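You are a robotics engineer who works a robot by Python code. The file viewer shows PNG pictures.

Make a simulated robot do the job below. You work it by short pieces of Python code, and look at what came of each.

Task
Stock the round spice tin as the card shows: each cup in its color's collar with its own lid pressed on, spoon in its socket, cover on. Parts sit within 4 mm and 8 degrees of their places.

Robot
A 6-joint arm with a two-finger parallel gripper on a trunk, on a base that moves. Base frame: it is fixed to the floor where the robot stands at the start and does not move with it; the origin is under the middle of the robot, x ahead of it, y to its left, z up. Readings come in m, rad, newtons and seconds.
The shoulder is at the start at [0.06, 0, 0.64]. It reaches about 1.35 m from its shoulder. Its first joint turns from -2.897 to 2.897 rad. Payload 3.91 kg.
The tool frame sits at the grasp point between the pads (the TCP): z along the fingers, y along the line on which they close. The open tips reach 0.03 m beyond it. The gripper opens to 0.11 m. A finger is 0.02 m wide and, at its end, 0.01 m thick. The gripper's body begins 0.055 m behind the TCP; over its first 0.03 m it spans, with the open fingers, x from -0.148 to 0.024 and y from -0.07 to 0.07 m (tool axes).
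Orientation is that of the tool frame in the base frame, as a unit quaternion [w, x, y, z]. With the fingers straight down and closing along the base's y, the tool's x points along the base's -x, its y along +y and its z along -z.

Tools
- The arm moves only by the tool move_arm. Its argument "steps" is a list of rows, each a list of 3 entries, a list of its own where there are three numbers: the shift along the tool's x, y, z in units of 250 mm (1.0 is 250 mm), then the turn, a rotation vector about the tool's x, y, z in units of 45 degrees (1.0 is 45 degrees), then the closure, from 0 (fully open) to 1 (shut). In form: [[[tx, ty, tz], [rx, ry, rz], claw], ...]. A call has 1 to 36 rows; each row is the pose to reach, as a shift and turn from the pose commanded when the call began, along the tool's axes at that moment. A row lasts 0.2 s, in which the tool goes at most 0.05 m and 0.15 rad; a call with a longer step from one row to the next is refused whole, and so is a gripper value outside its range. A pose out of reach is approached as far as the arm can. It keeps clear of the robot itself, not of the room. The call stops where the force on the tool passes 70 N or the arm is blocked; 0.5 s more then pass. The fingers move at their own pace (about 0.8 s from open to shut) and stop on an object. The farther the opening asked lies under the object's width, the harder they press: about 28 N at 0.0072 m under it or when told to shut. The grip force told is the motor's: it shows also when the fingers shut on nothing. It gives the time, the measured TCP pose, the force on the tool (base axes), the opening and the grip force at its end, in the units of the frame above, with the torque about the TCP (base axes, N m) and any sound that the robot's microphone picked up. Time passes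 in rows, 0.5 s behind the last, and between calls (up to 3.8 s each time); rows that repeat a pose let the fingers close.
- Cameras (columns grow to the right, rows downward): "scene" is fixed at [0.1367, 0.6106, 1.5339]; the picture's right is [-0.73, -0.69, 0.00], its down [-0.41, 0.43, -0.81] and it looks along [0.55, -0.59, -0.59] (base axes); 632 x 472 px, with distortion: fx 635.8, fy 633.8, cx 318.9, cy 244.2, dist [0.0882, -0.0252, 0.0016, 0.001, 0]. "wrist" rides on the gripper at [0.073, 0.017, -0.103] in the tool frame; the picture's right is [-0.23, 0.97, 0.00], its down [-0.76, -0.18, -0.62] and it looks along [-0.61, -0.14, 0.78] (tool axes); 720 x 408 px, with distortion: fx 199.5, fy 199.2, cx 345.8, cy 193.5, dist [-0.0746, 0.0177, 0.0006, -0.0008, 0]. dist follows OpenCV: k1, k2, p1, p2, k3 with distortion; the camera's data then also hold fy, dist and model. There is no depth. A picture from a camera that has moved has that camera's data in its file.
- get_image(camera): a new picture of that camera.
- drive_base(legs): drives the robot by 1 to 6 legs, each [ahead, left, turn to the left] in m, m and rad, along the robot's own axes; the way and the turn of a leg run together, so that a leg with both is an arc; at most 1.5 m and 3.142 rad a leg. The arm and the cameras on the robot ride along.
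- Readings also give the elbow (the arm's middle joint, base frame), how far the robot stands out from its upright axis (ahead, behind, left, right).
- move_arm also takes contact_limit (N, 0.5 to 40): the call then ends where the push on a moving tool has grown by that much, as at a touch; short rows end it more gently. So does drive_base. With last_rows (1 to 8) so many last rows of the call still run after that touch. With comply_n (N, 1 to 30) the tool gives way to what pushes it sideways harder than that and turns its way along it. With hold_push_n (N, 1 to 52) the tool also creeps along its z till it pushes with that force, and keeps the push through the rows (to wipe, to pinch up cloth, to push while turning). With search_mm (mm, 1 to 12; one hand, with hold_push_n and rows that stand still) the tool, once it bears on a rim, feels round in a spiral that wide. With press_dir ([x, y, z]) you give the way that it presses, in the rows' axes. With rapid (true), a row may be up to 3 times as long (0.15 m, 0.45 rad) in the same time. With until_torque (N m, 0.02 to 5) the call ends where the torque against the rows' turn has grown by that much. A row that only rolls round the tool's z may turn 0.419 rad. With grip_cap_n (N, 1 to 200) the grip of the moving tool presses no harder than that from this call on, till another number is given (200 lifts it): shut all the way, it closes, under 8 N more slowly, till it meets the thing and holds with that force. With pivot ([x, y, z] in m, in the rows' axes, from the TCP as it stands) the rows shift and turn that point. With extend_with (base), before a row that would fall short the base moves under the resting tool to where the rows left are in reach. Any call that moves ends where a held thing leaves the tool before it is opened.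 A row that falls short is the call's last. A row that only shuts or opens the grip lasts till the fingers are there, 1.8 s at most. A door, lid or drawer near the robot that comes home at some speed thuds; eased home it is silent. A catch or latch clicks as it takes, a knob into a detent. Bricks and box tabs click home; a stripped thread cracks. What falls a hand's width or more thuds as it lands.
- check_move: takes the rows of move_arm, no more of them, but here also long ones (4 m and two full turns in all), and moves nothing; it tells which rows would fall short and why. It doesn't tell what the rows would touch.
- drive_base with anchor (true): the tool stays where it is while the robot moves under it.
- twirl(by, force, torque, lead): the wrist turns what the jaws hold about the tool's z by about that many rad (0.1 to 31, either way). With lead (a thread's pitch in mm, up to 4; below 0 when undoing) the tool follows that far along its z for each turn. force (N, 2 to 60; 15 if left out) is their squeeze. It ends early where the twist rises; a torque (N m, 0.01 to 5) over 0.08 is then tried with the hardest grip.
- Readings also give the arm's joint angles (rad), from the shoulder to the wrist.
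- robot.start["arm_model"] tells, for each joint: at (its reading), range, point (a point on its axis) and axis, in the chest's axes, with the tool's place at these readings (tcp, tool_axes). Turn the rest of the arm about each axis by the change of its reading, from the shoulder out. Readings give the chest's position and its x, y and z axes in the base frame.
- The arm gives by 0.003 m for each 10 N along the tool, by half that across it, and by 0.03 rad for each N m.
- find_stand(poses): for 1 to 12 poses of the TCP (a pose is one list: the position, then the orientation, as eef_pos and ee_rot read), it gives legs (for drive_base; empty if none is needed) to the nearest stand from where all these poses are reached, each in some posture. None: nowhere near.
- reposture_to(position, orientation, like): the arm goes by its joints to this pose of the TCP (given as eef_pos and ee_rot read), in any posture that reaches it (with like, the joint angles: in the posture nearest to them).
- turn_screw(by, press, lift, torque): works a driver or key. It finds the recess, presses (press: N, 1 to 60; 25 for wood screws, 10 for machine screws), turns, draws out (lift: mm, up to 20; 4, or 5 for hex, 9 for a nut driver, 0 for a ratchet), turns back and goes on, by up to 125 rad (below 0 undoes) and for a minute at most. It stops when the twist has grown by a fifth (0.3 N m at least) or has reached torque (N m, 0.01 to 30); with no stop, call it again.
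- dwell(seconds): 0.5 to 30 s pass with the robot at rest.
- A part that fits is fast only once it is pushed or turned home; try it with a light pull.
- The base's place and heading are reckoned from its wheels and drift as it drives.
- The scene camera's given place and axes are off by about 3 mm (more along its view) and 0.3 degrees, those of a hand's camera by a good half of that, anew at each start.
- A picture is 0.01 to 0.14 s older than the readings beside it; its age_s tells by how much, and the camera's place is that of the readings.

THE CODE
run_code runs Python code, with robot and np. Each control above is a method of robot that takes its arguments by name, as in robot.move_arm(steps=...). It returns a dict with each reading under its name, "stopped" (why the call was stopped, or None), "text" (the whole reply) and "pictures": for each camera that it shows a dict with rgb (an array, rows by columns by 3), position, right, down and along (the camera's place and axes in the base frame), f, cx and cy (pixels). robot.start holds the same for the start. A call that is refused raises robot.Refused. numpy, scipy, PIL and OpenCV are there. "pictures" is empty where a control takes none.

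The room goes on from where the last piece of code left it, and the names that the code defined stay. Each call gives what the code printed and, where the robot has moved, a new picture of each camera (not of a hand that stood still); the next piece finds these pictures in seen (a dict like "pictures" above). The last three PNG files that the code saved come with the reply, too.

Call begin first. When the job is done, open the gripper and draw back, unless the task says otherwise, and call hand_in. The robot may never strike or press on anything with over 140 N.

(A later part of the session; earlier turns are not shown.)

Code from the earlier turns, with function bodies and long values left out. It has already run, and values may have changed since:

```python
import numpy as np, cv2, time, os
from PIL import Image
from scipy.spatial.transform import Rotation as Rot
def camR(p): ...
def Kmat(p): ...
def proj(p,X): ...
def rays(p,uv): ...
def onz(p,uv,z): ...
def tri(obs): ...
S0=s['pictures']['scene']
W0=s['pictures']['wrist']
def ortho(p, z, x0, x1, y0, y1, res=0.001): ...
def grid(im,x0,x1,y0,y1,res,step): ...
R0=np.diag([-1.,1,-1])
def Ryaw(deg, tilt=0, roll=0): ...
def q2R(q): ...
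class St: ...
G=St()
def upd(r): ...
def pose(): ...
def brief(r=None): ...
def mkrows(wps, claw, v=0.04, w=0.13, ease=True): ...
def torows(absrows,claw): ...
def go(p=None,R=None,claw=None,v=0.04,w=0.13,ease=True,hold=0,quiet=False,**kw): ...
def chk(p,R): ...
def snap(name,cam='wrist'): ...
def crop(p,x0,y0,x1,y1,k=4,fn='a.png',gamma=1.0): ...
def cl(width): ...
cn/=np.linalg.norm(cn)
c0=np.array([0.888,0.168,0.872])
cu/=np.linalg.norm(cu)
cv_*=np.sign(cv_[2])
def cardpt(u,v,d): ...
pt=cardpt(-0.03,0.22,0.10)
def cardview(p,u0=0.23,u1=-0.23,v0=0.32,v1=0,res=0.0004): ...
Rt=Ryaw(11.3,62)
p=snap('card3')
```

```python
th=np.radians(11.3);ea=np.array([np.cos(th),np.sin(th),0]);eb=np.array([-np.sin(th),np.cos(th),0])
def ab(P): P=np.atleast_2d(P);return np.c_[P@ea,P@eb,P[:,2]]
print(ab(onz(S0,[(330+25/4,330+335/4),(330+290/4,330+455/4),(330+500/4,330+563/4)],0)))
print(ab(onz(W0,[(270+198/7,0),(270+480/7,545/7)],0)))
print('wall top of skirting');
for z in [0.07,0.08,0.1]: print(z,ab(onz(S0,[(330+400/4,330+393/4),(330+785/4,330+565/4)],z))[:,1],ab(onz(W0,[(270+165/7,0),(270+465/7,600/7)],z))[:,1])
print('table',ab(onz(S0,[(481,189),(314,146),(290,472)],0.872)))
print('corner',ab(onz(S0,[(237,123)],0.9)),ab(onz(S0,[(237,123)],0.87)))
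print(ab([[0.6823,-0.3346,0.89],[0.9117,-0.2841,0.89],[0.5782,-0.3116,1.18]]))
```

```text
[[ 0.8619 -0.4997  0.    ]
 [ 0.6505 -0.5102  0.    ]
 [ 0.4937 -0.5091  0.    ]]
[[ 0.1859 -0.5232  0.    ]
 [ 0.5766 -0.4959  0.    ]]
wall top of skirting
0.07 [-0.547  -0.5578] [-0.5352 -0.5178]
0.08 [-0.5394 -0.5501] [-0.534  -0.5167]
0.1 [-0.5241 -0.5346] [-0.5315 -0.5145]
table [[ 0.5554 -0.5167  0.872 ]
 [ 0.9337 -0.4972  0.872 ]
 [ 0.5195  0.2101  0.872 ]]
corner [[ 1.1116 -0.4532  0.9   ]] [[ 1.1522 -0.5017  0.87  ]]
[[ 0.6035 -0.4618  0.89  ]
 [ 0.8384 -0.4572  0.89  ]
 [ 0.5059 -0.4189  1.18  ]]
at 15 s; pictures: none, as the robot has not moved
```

```python
def boxpts(x,y,z,n=3):
    return np.array([[a,b,c] for a in np.linspace(*x,n) for b in np.linspace(*y,n) for c in np.linspace(*z,n)])
def handpts(wd=0.11):
    d={'fing':np.r_[boxpts((-.01,.01),(wd/2,wd/2+.012),(-.055,.03)),boxpts((-.01,.01),(-wd/2-.012,-wd/2),(-.055,.03))],
       'body':boxpts((-.03,.03),(-.07,.07),(-.13,-.055)),
       'copper':boxpts((-.165,-.07),(-.045,.045),(-.18,-.055)),
       'cam':boxpts((.055,.105),(-.005,.045),(-.135,-.085))}
    sp=np.array([[a,b,c] for a in(-1,0,1) for b in (-1,0,1) for c in(-1,0,1) if (a,b,c)!=(0,0,0)],float)
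    d['wrist']=sp/np.linalg.norm(sp,axis=1)[:,None]*0.08+[0,0,-0.205]
    return d
def clear(p,R,wd=0.11):
    out={}
    for k,P in handpts(wd).items():
        W=P@R.T+p;D=W-c0
        u=D@cu;v=D@cv_;n=D@cn
        dc=np.sqrt(np.maximum(abs(u)-0.212,0)**2+np.maximum(v-0.305,0)**2+np.maximum(n,0)**2)
        out[k]=(round(float(dc.min()),3),round(float((W@eb).min()+0.512),3),round(float(W[:,2].min()-0.872),3))
    return out
def safe(p,R,wd=0.11,m=0.015):
    o=clear(np.array(p,float),R,wd);ok=all(v[0]>m and v[1]>m for v in o.values())
    if not ok: print('UNSAFE',o)
    return ok
def gos(p,R,**kw):
    for pp,RR in mkrows([(np.array(p,float),R)],0): assert safe(pp,RR)
    return go(p,R,**kw)
def camover(xy,yaw,z,off=0.045):
    R=Ryaw(yaw);return np.array([xy[0],xy[1],z])-R@np.array([off,0.01,0]),R
tc=(0.694,0.0)
for i,(yaw,z) in enumerate([(11,1.0),(-40,1.0),(-90,1.0),(-140,1.0)]):
    gos(*camover(tc,yaw,z,0.03),quiet=True);brief()
    snap('tin%d'%i);snap('sc_tin%d'%i,'scene')
Image.fromarray(np.vstack([np.hstack([G.pics['tin%d'%i]['rgb'] for i in (0,1)]),np.hstack([G.pics['tin%d'%i]['rgb'] for i in (2,3)])])).save('a.png')
Image.fromarray(np.vstack([np.hstack([G.pics['sc_tin%d'%i]['rgb'] for i in (0,1)]),np.hstack([G.pics['sc_tin%d'%i]['rgb'] for i in (2,3)])])).save('b.png')
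```

```text
t 16.2 p [0.7255, -0.0059, 1.0] rpy [ 0.11 -0.01 11.14] F [0.4, 0.4, 0.0] T [0.03, 0.03, 0.01] w 0.1101 gf 0.0 stop None ["joints allow a turn about the tool's z of: [3.142, -2.793]"]
t 18.7 p [0.7092, -0.0253, 1.0018] rpy [ -0.33   0.24 -40.13] F [0.0, 0.3, -0.9] T [0.0, 0.01, -0.01] w 0.1101 gf 0.1 stop None ["joints allow a turn about the tool's z of: [2.269, -3.665]"]
t 21.3 p [0.6846, -0.0299, 0.9984] rpy [  0.16   0.16 -90.16] F [-0.1, 0.5, -0.4] T [-0.04, -0.01, 0.0] w 0.1101 gf 0.1 stop None ["joints allow a turn about the tool's z of: [1.396, -4.538]"]
t 24.0 p [0.6646, -0.0104, 1.0006] rpy [   0.36   -0.01 -140.12] F [-0.5, -0.8, 0.7] T [0.01, 0.03, 0.02] w 0.1101 gf 0.1 stop None ["joints allow a turn about the tool's z of: [0.524, -5.411]"]
at 24 s; pictures: scene, wrist, a.png, b.png
```

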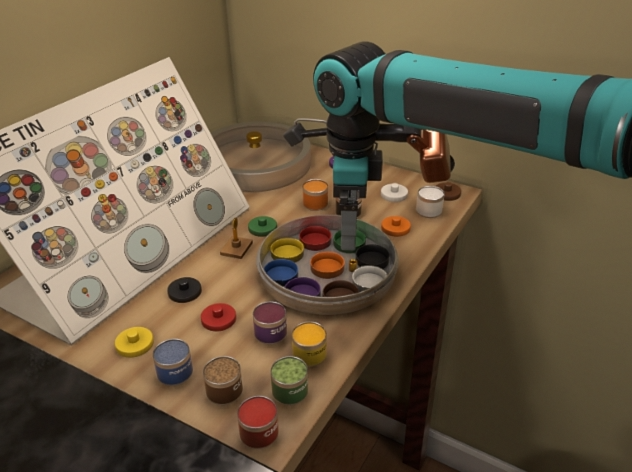

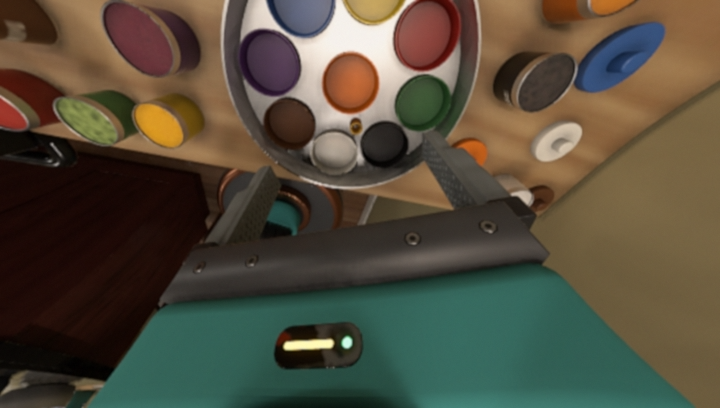

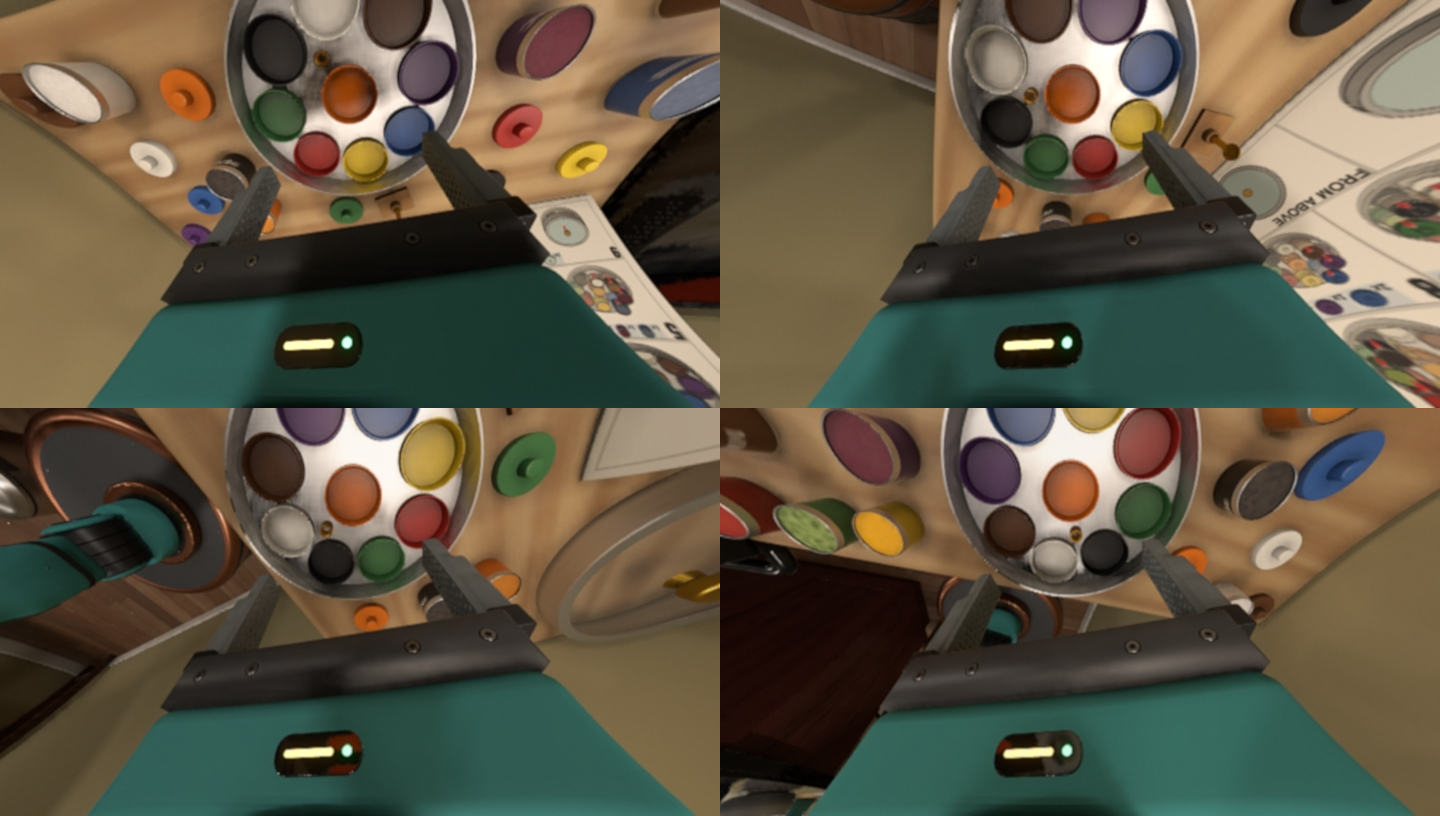

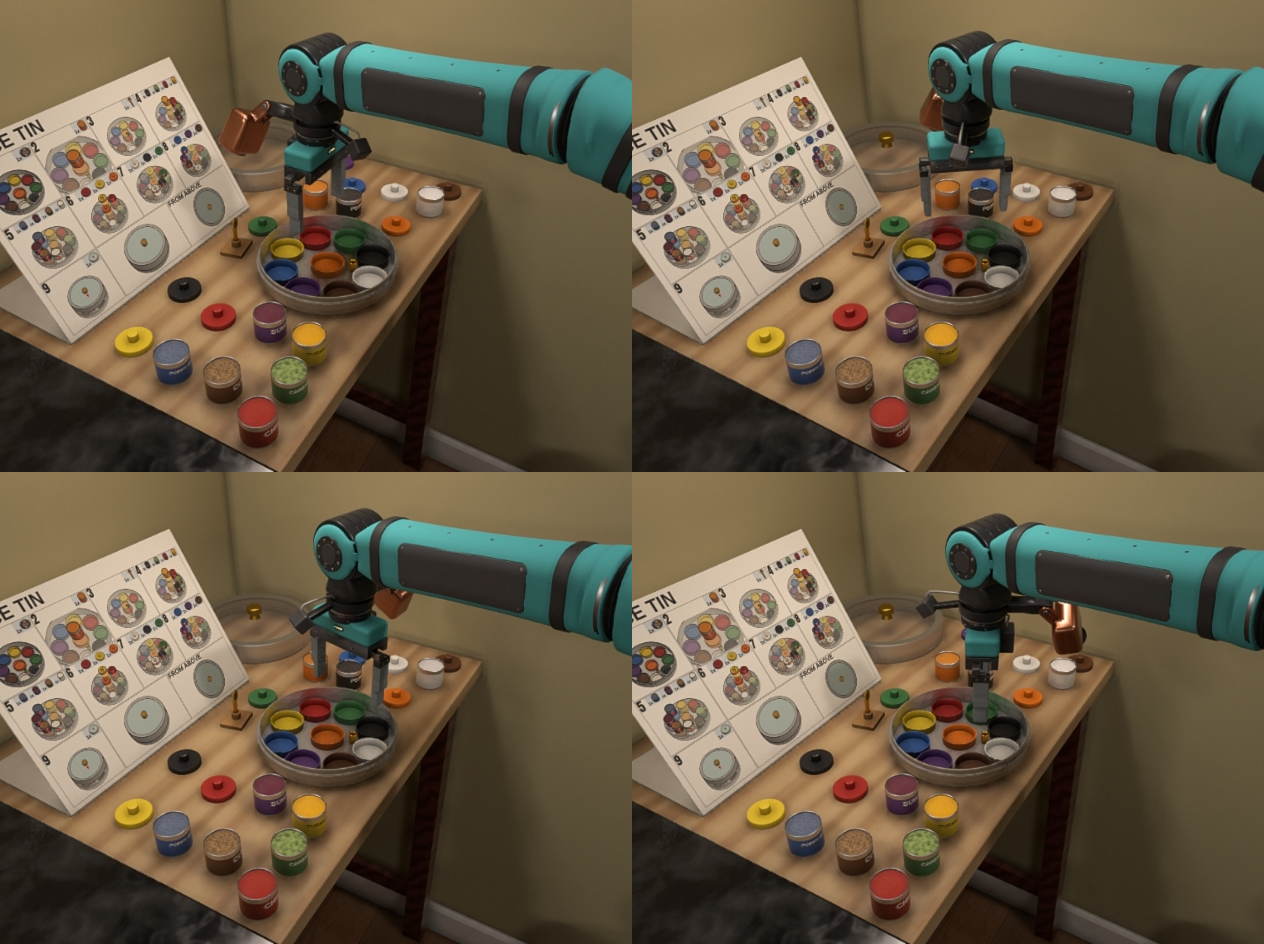

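```python
G.cmd=(pose()[0].copy(),pose()[1].copy());G.res=[]
def cmd(): return G.cmd
def mkrows(wps,claw,v=0.04,w=0.13,ease=True):
    pa,Ra=G.cmd;rows=[]
    for pb,Rb in wps:
        pb=np.array(pb,float);rv=Rot.from_matrix(Ra.T@Rb).as_rotvec()
        k=1.5 if ease else 1.0
        n=max(1,int(np.ceil(k*max(np.linalg.norm(pb-pa)/v,np.linalg.norm(rv)/w)-1e-9)))
        for i in range(1,n+1):
            t=i/n
            if ease: t=t*t*(3-2*t)
            rows.append((pa+(pb-pa)*t,Ra@Rot.from_rotvec(rv*t).as_matrix()))
        pa,Ra=pb,Rb
    return rows
def torows(absrows,claw):
    p0,Rr=G.cmd
    return [[(Rr.T@(p-p0)/0.25).tolist(),(Rot.from_matrix(Rr.T@R).as_rotvec()/(np.pi/4)).tolist(),float(claw)] for p,R in absrows]
def resid():
    p,R=pose();return np.r_[(p-G.cmd[0])*1000,np.degrees(Rot.from_matrix(R@G.cmd[1].T).as_rotvec())]
def brief(r=None):
    r=r or G.last
    R=q2R(r['ee_rot']);e=Rot.from_matrix(R@R0.T).as_euler('xyz',degrees=True)
    extra=[l for l in r['text'].split('\n') if not l.startswith(('time_s','eef_pos','ee_rot','force:','wrist_torque','grip_','joint','elbow','robot x','stands','chest'))]
    print('t',r['time_s'],'p',r['eef_pos'],'rpy',np.round(e,1),'res',np.round(resid(),2),'F',r['force'],'T',r['wrist_torque'],'w',r['grip_width'],'gf',r['grip_force'],r['stopped'] or '',extra or '')
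def runrows(ar,quiet=False,**kw):
    while ar:
        ch,ar=ar[:36],ar[36:]
        r=upd(robot.move_arm(steps=torows(ch,G.claw),**kw))
        if r['stopped']:
            G.cmd=(pose()[0].copy(),ch[-1][1] if np.allclose(ch[-1][1],G.cmd[1]) else pose()[1].copy());break
        G.cmd=(ch[-1][0].copy(),ch[-1][1].copy())
    G.res.append((G.cmd,resid()))
    if not quiet or r['stopped']: brief(r)
    return r
def go(p=None,R=None,claw=None,v=0.04,w=0.13,ease=True,hold=0,quiet=False,**kw):
    p=G.cmd[0] if p is None else np.array(p,float);R=G.cmd[1] if R is None else R
    if claw is not None: G.claw=claw
    ar=mkrows([(p,R)],G.claw,v/1.25 if v>0.04 else v,w,ease);ar+= [ar[-1]]*hold
    return runrows(ar,quiet,**kw)
def snap(name,cam='wrist'):
    r=robot.get_image(camera=cam);p=dict(r['pictures'][cam]);p['tcp'],p['R']=pose();p['cmd']=G.cmd;p['j']=G.last['joint angles'];G.pics[name]=p;return p
def mosaic(names,fn='a.png',nc=2):
    ims=[G.pics[n]['rgb'] for n in names]
    while len(ims)%nc: ims.append(ims[0]*0)
    Image.fromarray(np.vstack([np.hstack(ims[i:i+nc]) for i in range(0,len(ims),nc)])).save(fn)
for i,(yaw,z) in enumerate([(-70,1.03),(0,1.03),(55,1.0),(100,1.0),(150,1.0),(100,0.965)]):
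    gos(*camover(tc,yaw,z,0.03));snap('tin%d'%(i+4))
mosaic(['tin%d'%i for i in range(4,10)])
```

```text
t 27.3 p [0.6958, -0.0331, 1.0297] rpy [ -0.2   0.3 -70. ] res [ 0.94 -1.49 -0.3   0.2   0.28  0.04] F [-0.2, -0.4, -0.6] T [-0.02, -0.02, 0.01] w 0.1101 gf 0.1  
t 30.5 p [0.7252, -0.0118, 1.0303] rpy [0.2 0.2 0. ] res [ 1.2  -1.8   0.3   0.23  0.23 -0.  ] F [-0.4, 0.0, 0.4] T [0.05, -0.02, 0.0] w 0.1101 gf 0.1  
t 33.5 p [0.7206, 0.0184, 1.0001] rpy [ 0.3 -0.3 55.2] res [ 1.2  -0.44  0.1   0.36  0.06  0.18] F [0.2, -0.5, -0.7] T [0.01, 0.01, 0.0] w 0.1101 gf 0.2  
t 35.9 p [0.6987, 0.0304, 1.0006] rpy [  0.2  -0.4 100.2] res [ 0.06 -0.88  0.6   0.38  0.28  0.23] F [-0.3, -0.7, 0.2] T [0.0, -0.03, 0.04] w 0.1101 gf 0.0  
t 38.3 p [0.6735, 0.0228, 1.0005] rpy [  0.1  -0.6 150.1] res [ 0.48 -0.86  0.5   0.15  0.55  0.09] F [-0.6, 0.1, 0.9] T [-0.03, 0.01, 0.02] w 0.1101 gf 0.0  
t 41.0 p [0.7004, 0.0292, 0.9648] rpy [  0.3  -0.4 100.2] res [ 1.76 -2.08 -0.2   0.29  0.35  0.23] F [-0.7, -0.5, 0.5] T [0.01, 0.02, -0.02] w 0.1101 gf 0.2
at 41 s; pictures: scene, wrist, a.png
```

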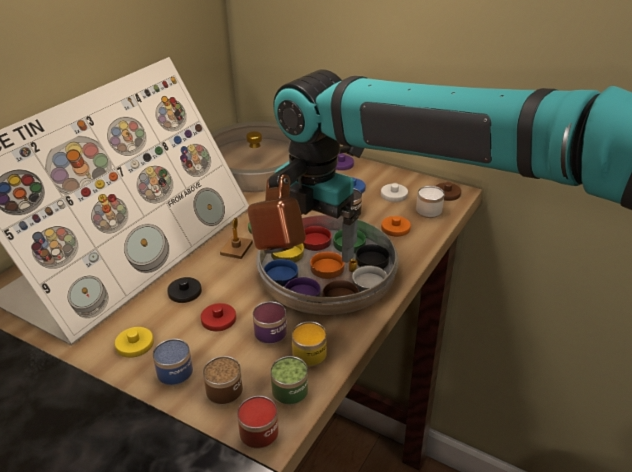

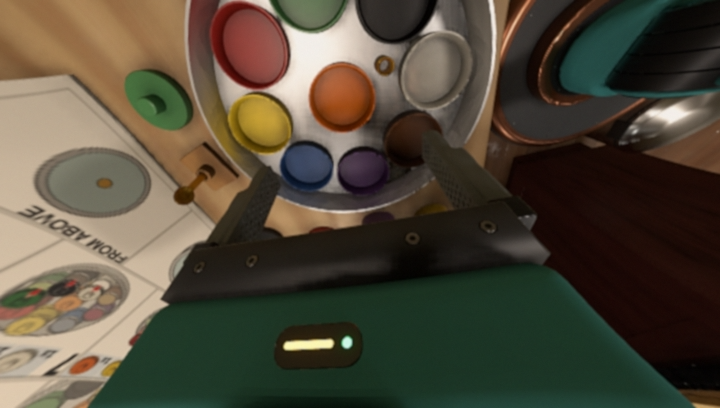

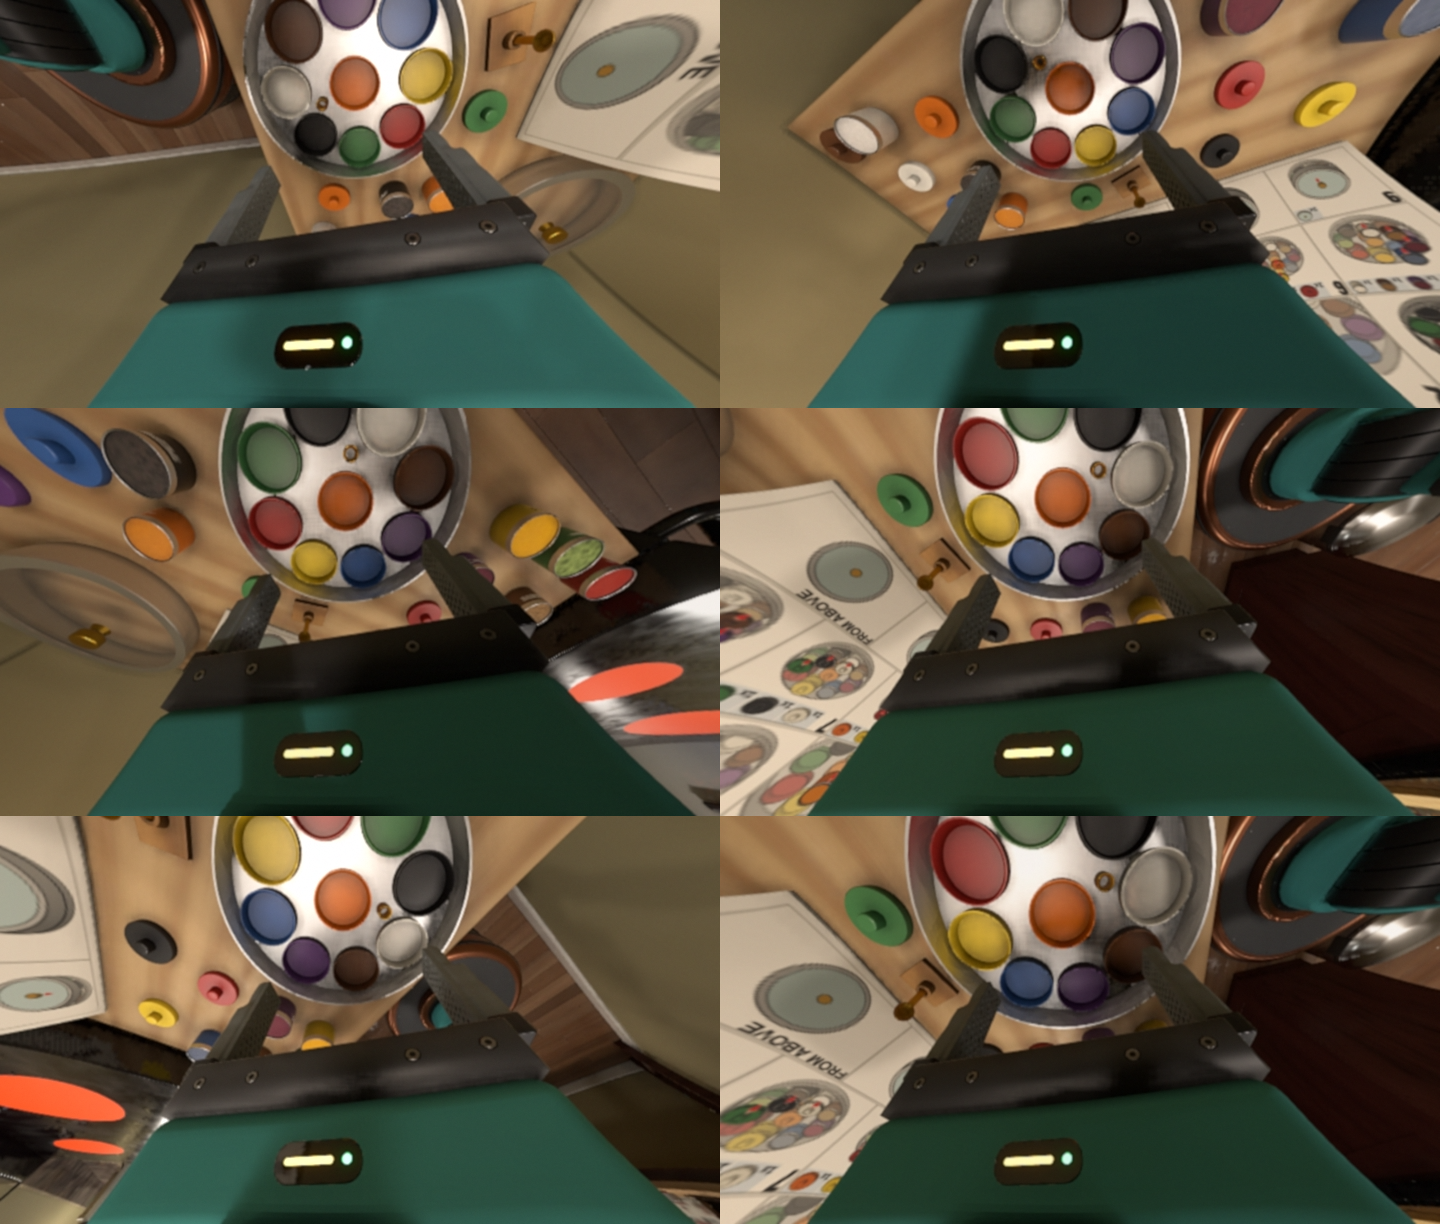

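```python
r=robot.get_image(camera='wrist');print(r['text'])
for i in range(3):
    upd(robot.dwell(seconds=0.5));brief()
    p=snap('d%d'%i);print(p['position'],p['along'])
def patch(p,X,half=20,k=8,gamma=1.0):
    u,v=proj(p,X)[0]
    M=np.array([[1/k,0,u-half],[0,1/k,v-half]])
    im=cv2.warpAffine(p['rgb'],M,(2*half*k,2*half*k),flags=cv2.INTER_CUBIC|cv2.WARP_INVERSE_MAP)
    return (255*(im/255.)**gamma).astype(np.uint8)
def tile(ims,nc,fn):
    ims=list(ims)
    while len(ims)%nc: ims.append(ims[0]*0)
    Image.fromarray(np.vstack([np.hstack(ims[i:i+nc]) for i in range(0,len(ims),nc)])).save(fn)
sk,e=tri([(G.pics['tin9'],(383,65)),(G.pics['tin0'],(322,58)),(G.pics['tin3'],(356,125)),(G.pics['tin6'],(351,45))]);print(sk,e)
tile([patch(G.pics['tin%d'%i],sk,18,10) for i in range(10)]+[patch(S0,sk,18,10)],4,'a.png')
sp,e=tri([(G.pics['tin9'],(184,195)),(G.pics['tin4'],(543,41)),(S0,(235.5,223))]);print(sp,e)
tile([patch(G.pics[n],sp-[0,0,0.025],45,5) for n in ['tin1','tin4','tin5','tin6','tin7','tin9']],3,'b.png')
```

```text
taken
t 41.5 p [0.7005, 0.0293, 0.9649] rpy [  0.3  -0.4 100.1] res [ 1.86 -1.98 -0.1   0.29  0.35  0.14] F [0.1, -0.2, -0.2] T [0.02, 0.02, 0.02] w 0.1101 gf 0.0  ['mean force: [-0.26, -0.05, -0.16]']
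[ 0.6968 -0.044   1.0682] [ 0.0235  0.6266 -0.779 ]
t 42.0 p [0.7005, 0.0293, 0.9648] rpy [  0.3  -0.4 100.1] res [ 1.86 -1.98 -0.2   0.29  0.35  0.14] F [0.2, 1.1, -1.0] T [0.01, 0.01, 0.02] w 0.1101 gf 0.0  ['mean force: [-0.04, 0.04, -0.14]']
[ 0.6968 -0.044   1.0681] [ 0.0234  0.6265 -0.7791]
t 42.5 p [0.7005, 0.0293, 0.9649] rpy [  0.3  -0.4 100.1] res [ 1.86 -1.98 -0.1   0.29  0.35  0.14] F [0.1, -0.8, -1.0] T [-0.02, -0.01, -0.01] w 0.1101 gf 0.2  ['mean force: [0.16, -0.09, 0.18]']
[ 0.6968 -0.0441  1.0682] [ 0.0234  0.6265 -0.7791]
[ 0.6635 -0.0255  0.8696] [array([ 0.3, -0.9]), array([0.4, 0.5]), array([-0.2,  0.1]), array([0.2, 0.1])]
[0.8498 0.0633 0.9277] [array([3.6, 0.9]), array([-5.3,  4.9]), array([-2. , -1.3])]
at 42 s; pictures: scene, wrist, a.png, b.png
```

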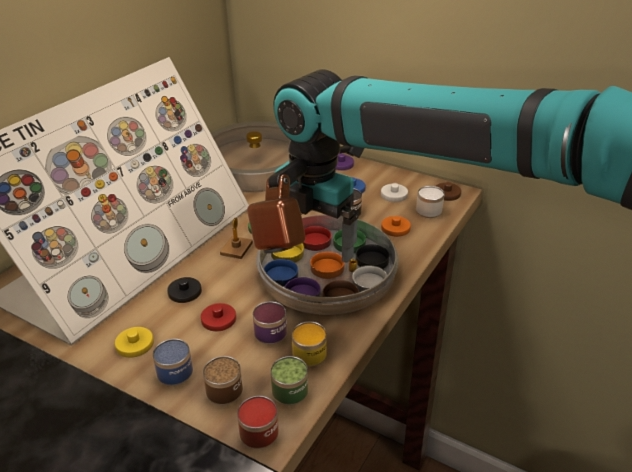

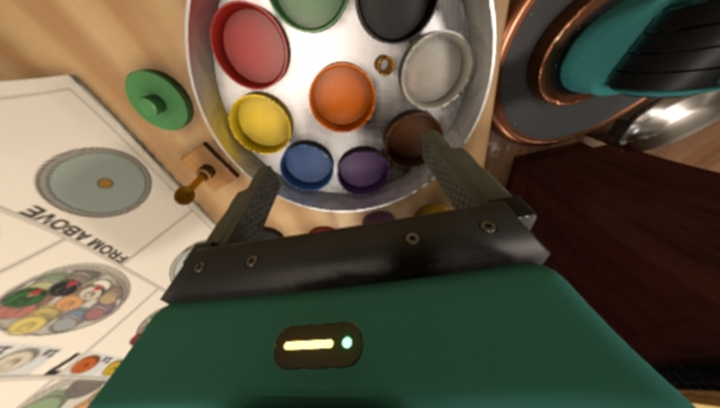

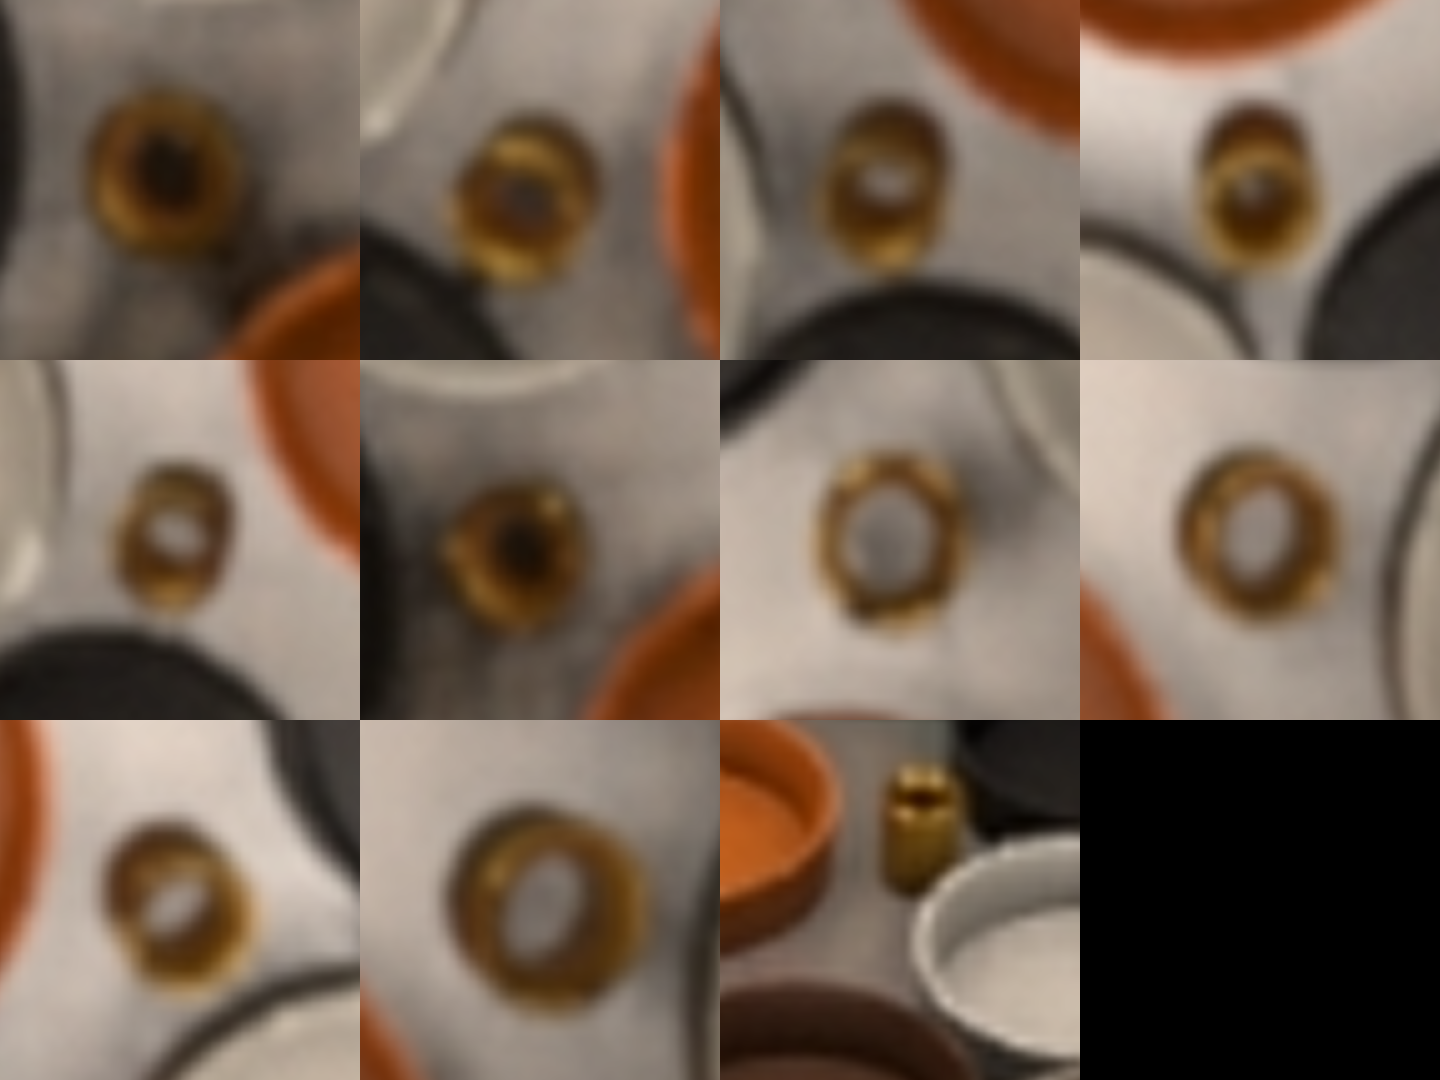

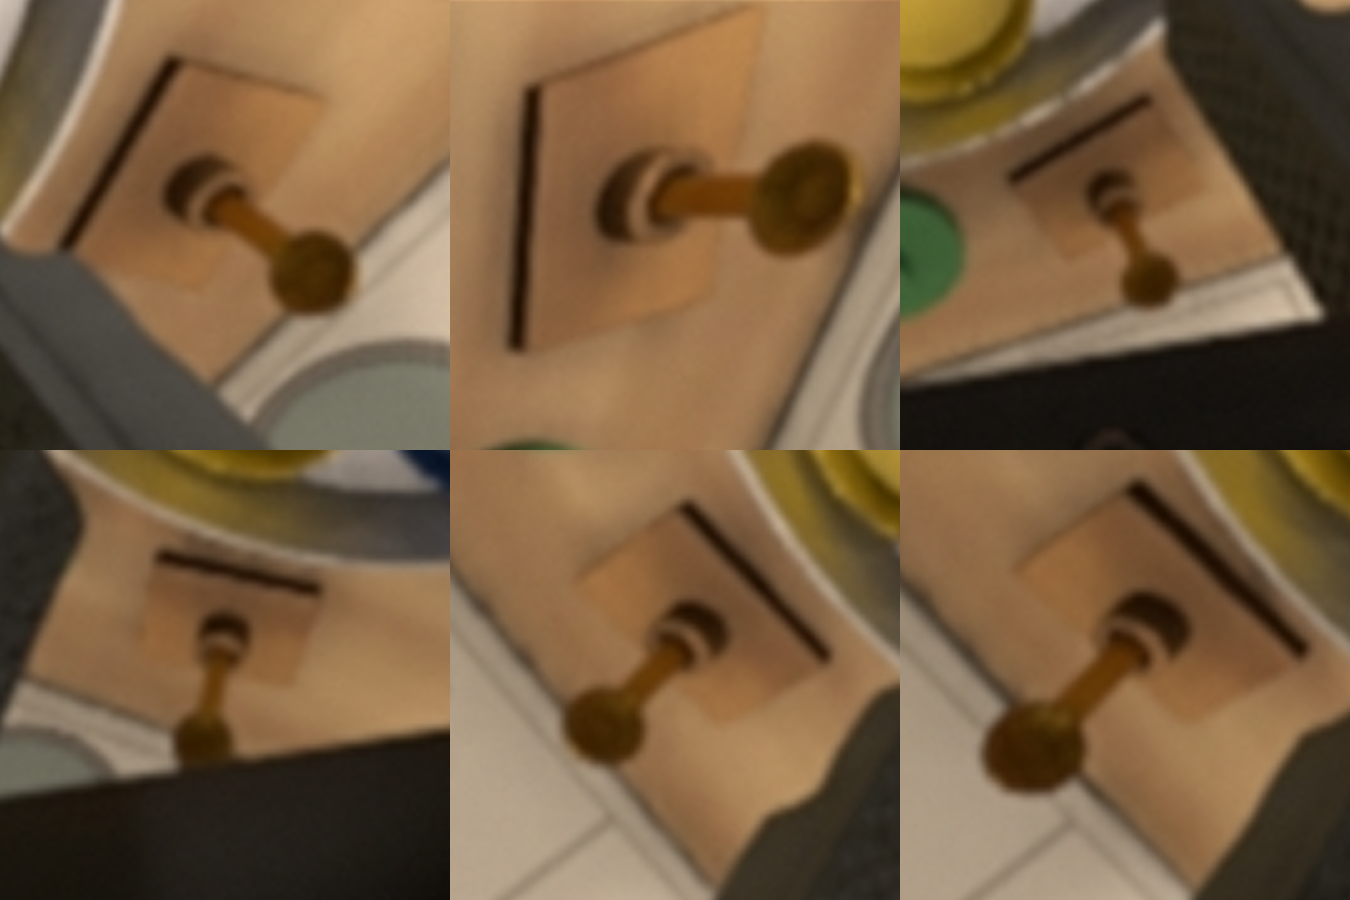

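```python
go(G.cmd[0]+[0,0,0.05],quiet=True)
V=[((0.60,0.22),100,1.02),((0.61,0.24),40,1.01),((0.62,0.24),-20,1.01),((0.64,0.24),-80,1.01),((0.78,0.24),-80,1.01),((0.80,0.10),-80,1.01)]
for i,(xy,yaw,z) in enumerate(V):
    gos(*camover(xy,yaw,z,0.03),hold=1);snap('L%d'%i)
mosaic(['L%d'%i for i in range(6)])
```

```text
t 45.6 p [0.605, 0.2504, 1.0212] rpy [  0.3  -0.2 100.1] res [ 0.36 -0.88  1.2   0.13  0.34  0.14] F [0.1, 0.5, 0.0] T [0.02, 0.0, -0.02] w 0.1101 gf 0.0  
t 49.1 p [0.6395, 0.2511, 1.0101] rpy [-0.   0.3 40.2] res [ 0.09 -0.52  0.1  -0.19  0.18  0.24] F [-0.5, -0.5, -0.1] T [0.01, 0.06, 0.03] w 0.1101 gf 0.2  
t 52.1 p [0.6451, 0.2186, 1.0104] rpy [  0.2   0.3 -19.8] res [ 0.33 -1.74  0.4   0.27  0.19  0.19] F [-0.6, -0.2, 0.5] T [-0.03, 0.0, 0.01] w 0.1101 gf 0.1  
t 55.0 p [0.6347, 0.2068, 1.0115] rpy [ -0.    0.6 -79.8] res [-0.66 -1.92  1.5   0.56  0.13  0.23] F [0.7, -0.7, 1.1] T [-0.04, 0.01, -0.01] w 0.1101 gf 0.1  
t 56.6 p [0.7751, 0.2075, 1.0099] rpy [ -0.1   0.5 -79.8] res [-0.26 -1.22 -0.1   0.47  0.2   0.23] F [-0.3, -0.4, -0.3] T [0.04, 0.03, -0.02] w 0.1101 gf 0.1  
t 58.9 p [0.795, 0.0667, 1.0089] rpy [ -0.    0.6 -79.8] res [-0.36 -2.02 -1.1   0.56  0.13  0.23] F [-0.4, 0.6, -0.1] T [0.01, 0.0, 0.03] w 0.1101 gf 0.1
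at 59 s; pictures: scene, wrist, a.png
```

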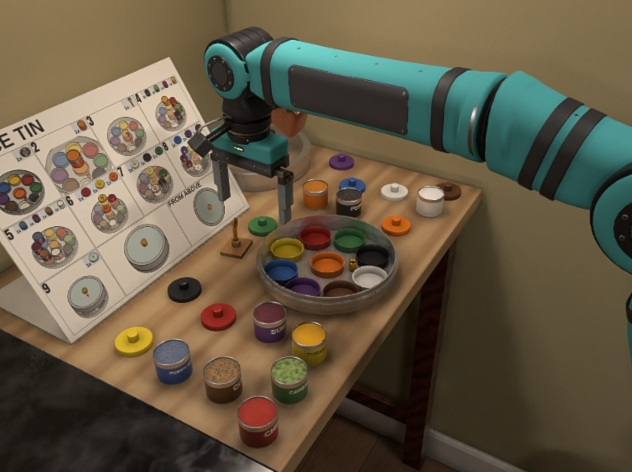

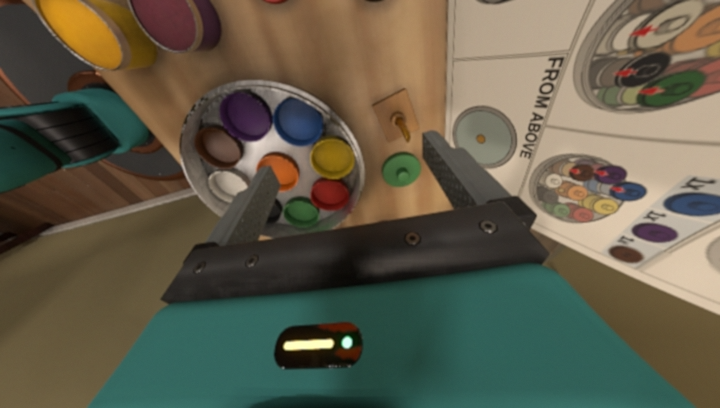

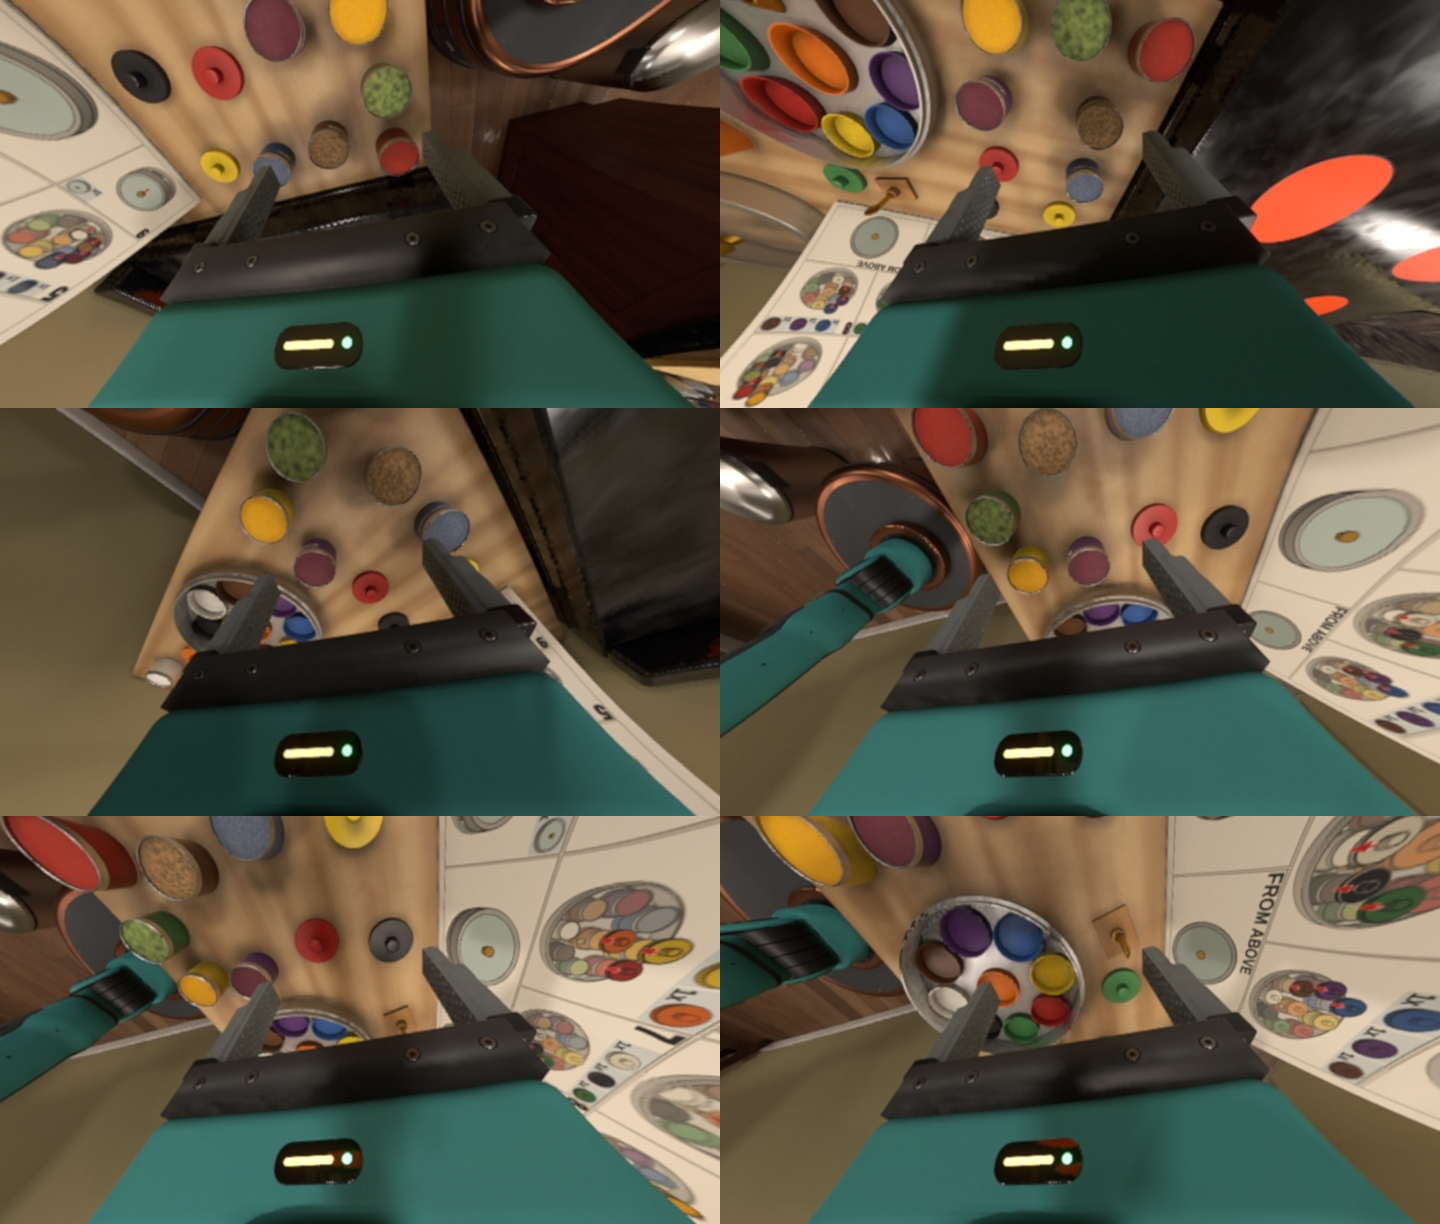

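```python
V=[((0.85,0.05),-90,1.0),((0.86,-0.10),-70,1.03),((0.80,-0.20),-20,1.02),((0.70,-0.24),11,1.02),((0.76,-0.25),60,1.02),((0.86,-0.22),90,1.03)]
for i,(xy,yaw,z) in enumerate(V):
    gos(*camover(xy,yaw,z,0.03),hold=1);snap('R%d'%i);snap('scR%d'%i,'scene')
mosaic(['R%d'%i for i in range(6)]);mosaic(['scR%d'%i for i in range(6)],'b.png')
```

```text
t 60.2 p [0.8408, 0.0187, 0.9989] rpy [ -0.1   0.2 -89.8] res [ 0.8  -1.3  -1.1   0.24  0.08  0.16] F [-0.3, -0.9, -0.6] T [0.0, -0.03, 0.01] w 0.1101 gf 0.1  
t 62.2 p [0.862, -0.1342, 1.029] rpy [ -0.    0.4 -70.2] res [ 1.14 -2.59 -1.    0.38  0.15 -0.21] F [0.0, -0.1, -0.1] T [0.0, 0.0, -0.03] w 0.1101 gf 0.2  
UNSAFE {'fing': (0.129, 0.138, 0.124), 'body': (0.164, 0.119, 0.209), 'copper': (0.2, 0.015, 0.209), 'cam': (0.207, 0.225, 0.239), 'wrist': (0.218, 0.103, 0.279)}
Traceback (most recent call last):
  File "code13", line 4, in <module>
    gos(*camover(xy,yaw,z,0.03),hold=1);snap('R%d'%i);snap('scR%d'%i,'scene')
    ~~~^^^^^^^^^^^^^^^^^^^^^^^^^^^^^^^^
  File "code9", line 25, in gos
    for pp,RR in mkrows([(np.array(p,float),R)],0): assert safe(pp,RR)
                                                           ~~~~^^^^^^^
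AssertionError
at 62 s; pictures: scene, wrist
```

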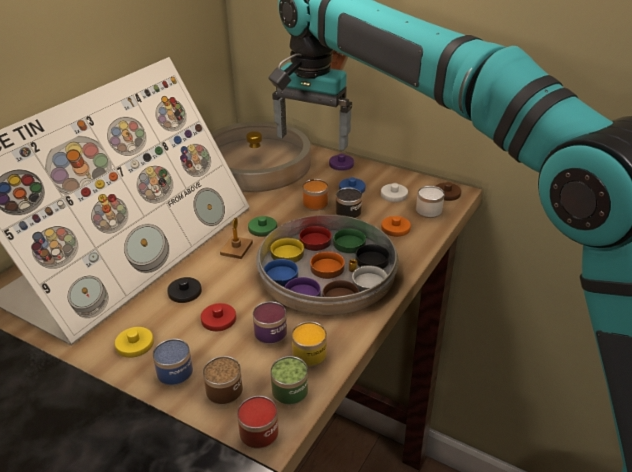

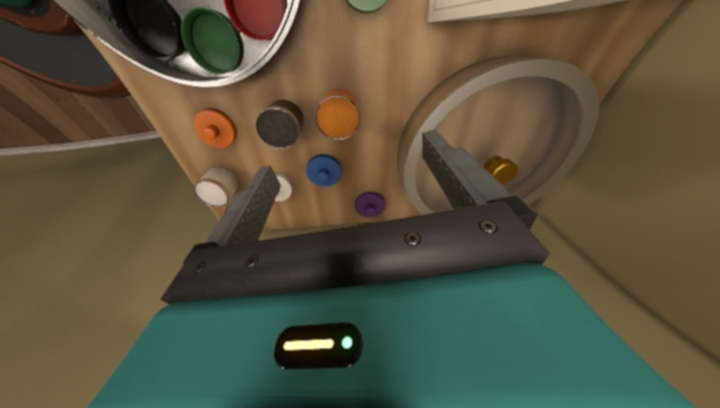

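```python
def safe(p,R,wd=0.11,m=0.015):
    o=clear(np.array(p,float),R,wd);ok=all(v[0]>m and v[1]>m for v in o.values())
    W=np.vstack(list(handpts(wd).values()))@R.T+p
    if (W@ea).max()>1.13: ok=False;print('backwall',(W@ea).max())
    if not ok: print('UNSAFE',o)
    return ok
V=[None,None,((0.80,-0.16),-10,1.02),((0.68,-0.24),15,1.02),((0.74,-0.25),60,1.02),((0.82,-0.24),100,1.03)]
for i,vv in enumerate(V):
    if vv is None: continue
    xy,yaw,z=vv
    gos(*camover(xy,yaw,z,0.03),hold=1);snap('R%d'%i);snap('scR%d'%i,'scene')
mosaic(['R%d'%i for i in range(6)]);mosaic(['scR%d'%i for i in range(6)],'b.png')
```

```text
t 65.2 p [0.8295, -0.1755, 1.0204] rpy [ 0.4  0.3 -9.8] res [ 1.69 -0.44  0.4   0.48  0.19  0.24] F [0.5, -0.2, 0.2] T [0.03, 0.01, 0.0] w 0.1101 gf 0.1  
t 66.8 p [0.7125, -0.2435, 1.0196] rpy [ 0.6 -0.2 15.1] res [ 0.93 -1.61 -0.4   0.58 -0.04  0.06] F [0.7, -0.2, 0.4] T [0.03, 0.01, -0.01] w 0.1101 gf 0.0  
t 69.1 p [0.7651, -0.2313, 1.0189] rpy [ 0.4 -0.2 60.2] res [ 1.44 -2.28 -1.1   0.4   0.23  0.16] F [-0.2, 0.0, -1.0] T [0.02, -0.03, 0.0] w 0.1101 gf 0.1  
t 71.4 p [0.8253, -0.2097, 1.0286] rpy [  0.1  -0.2 100.2] res [ 0.66 -0.98 -1.4   0.24  0.1   0.23] F [0.6, -0.3, 0.6] T [0.0, -0.02, 0.04] w 0.1101 gf 0.1
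at 71 s; pictures: scene, wrist, a.png, b.png
```

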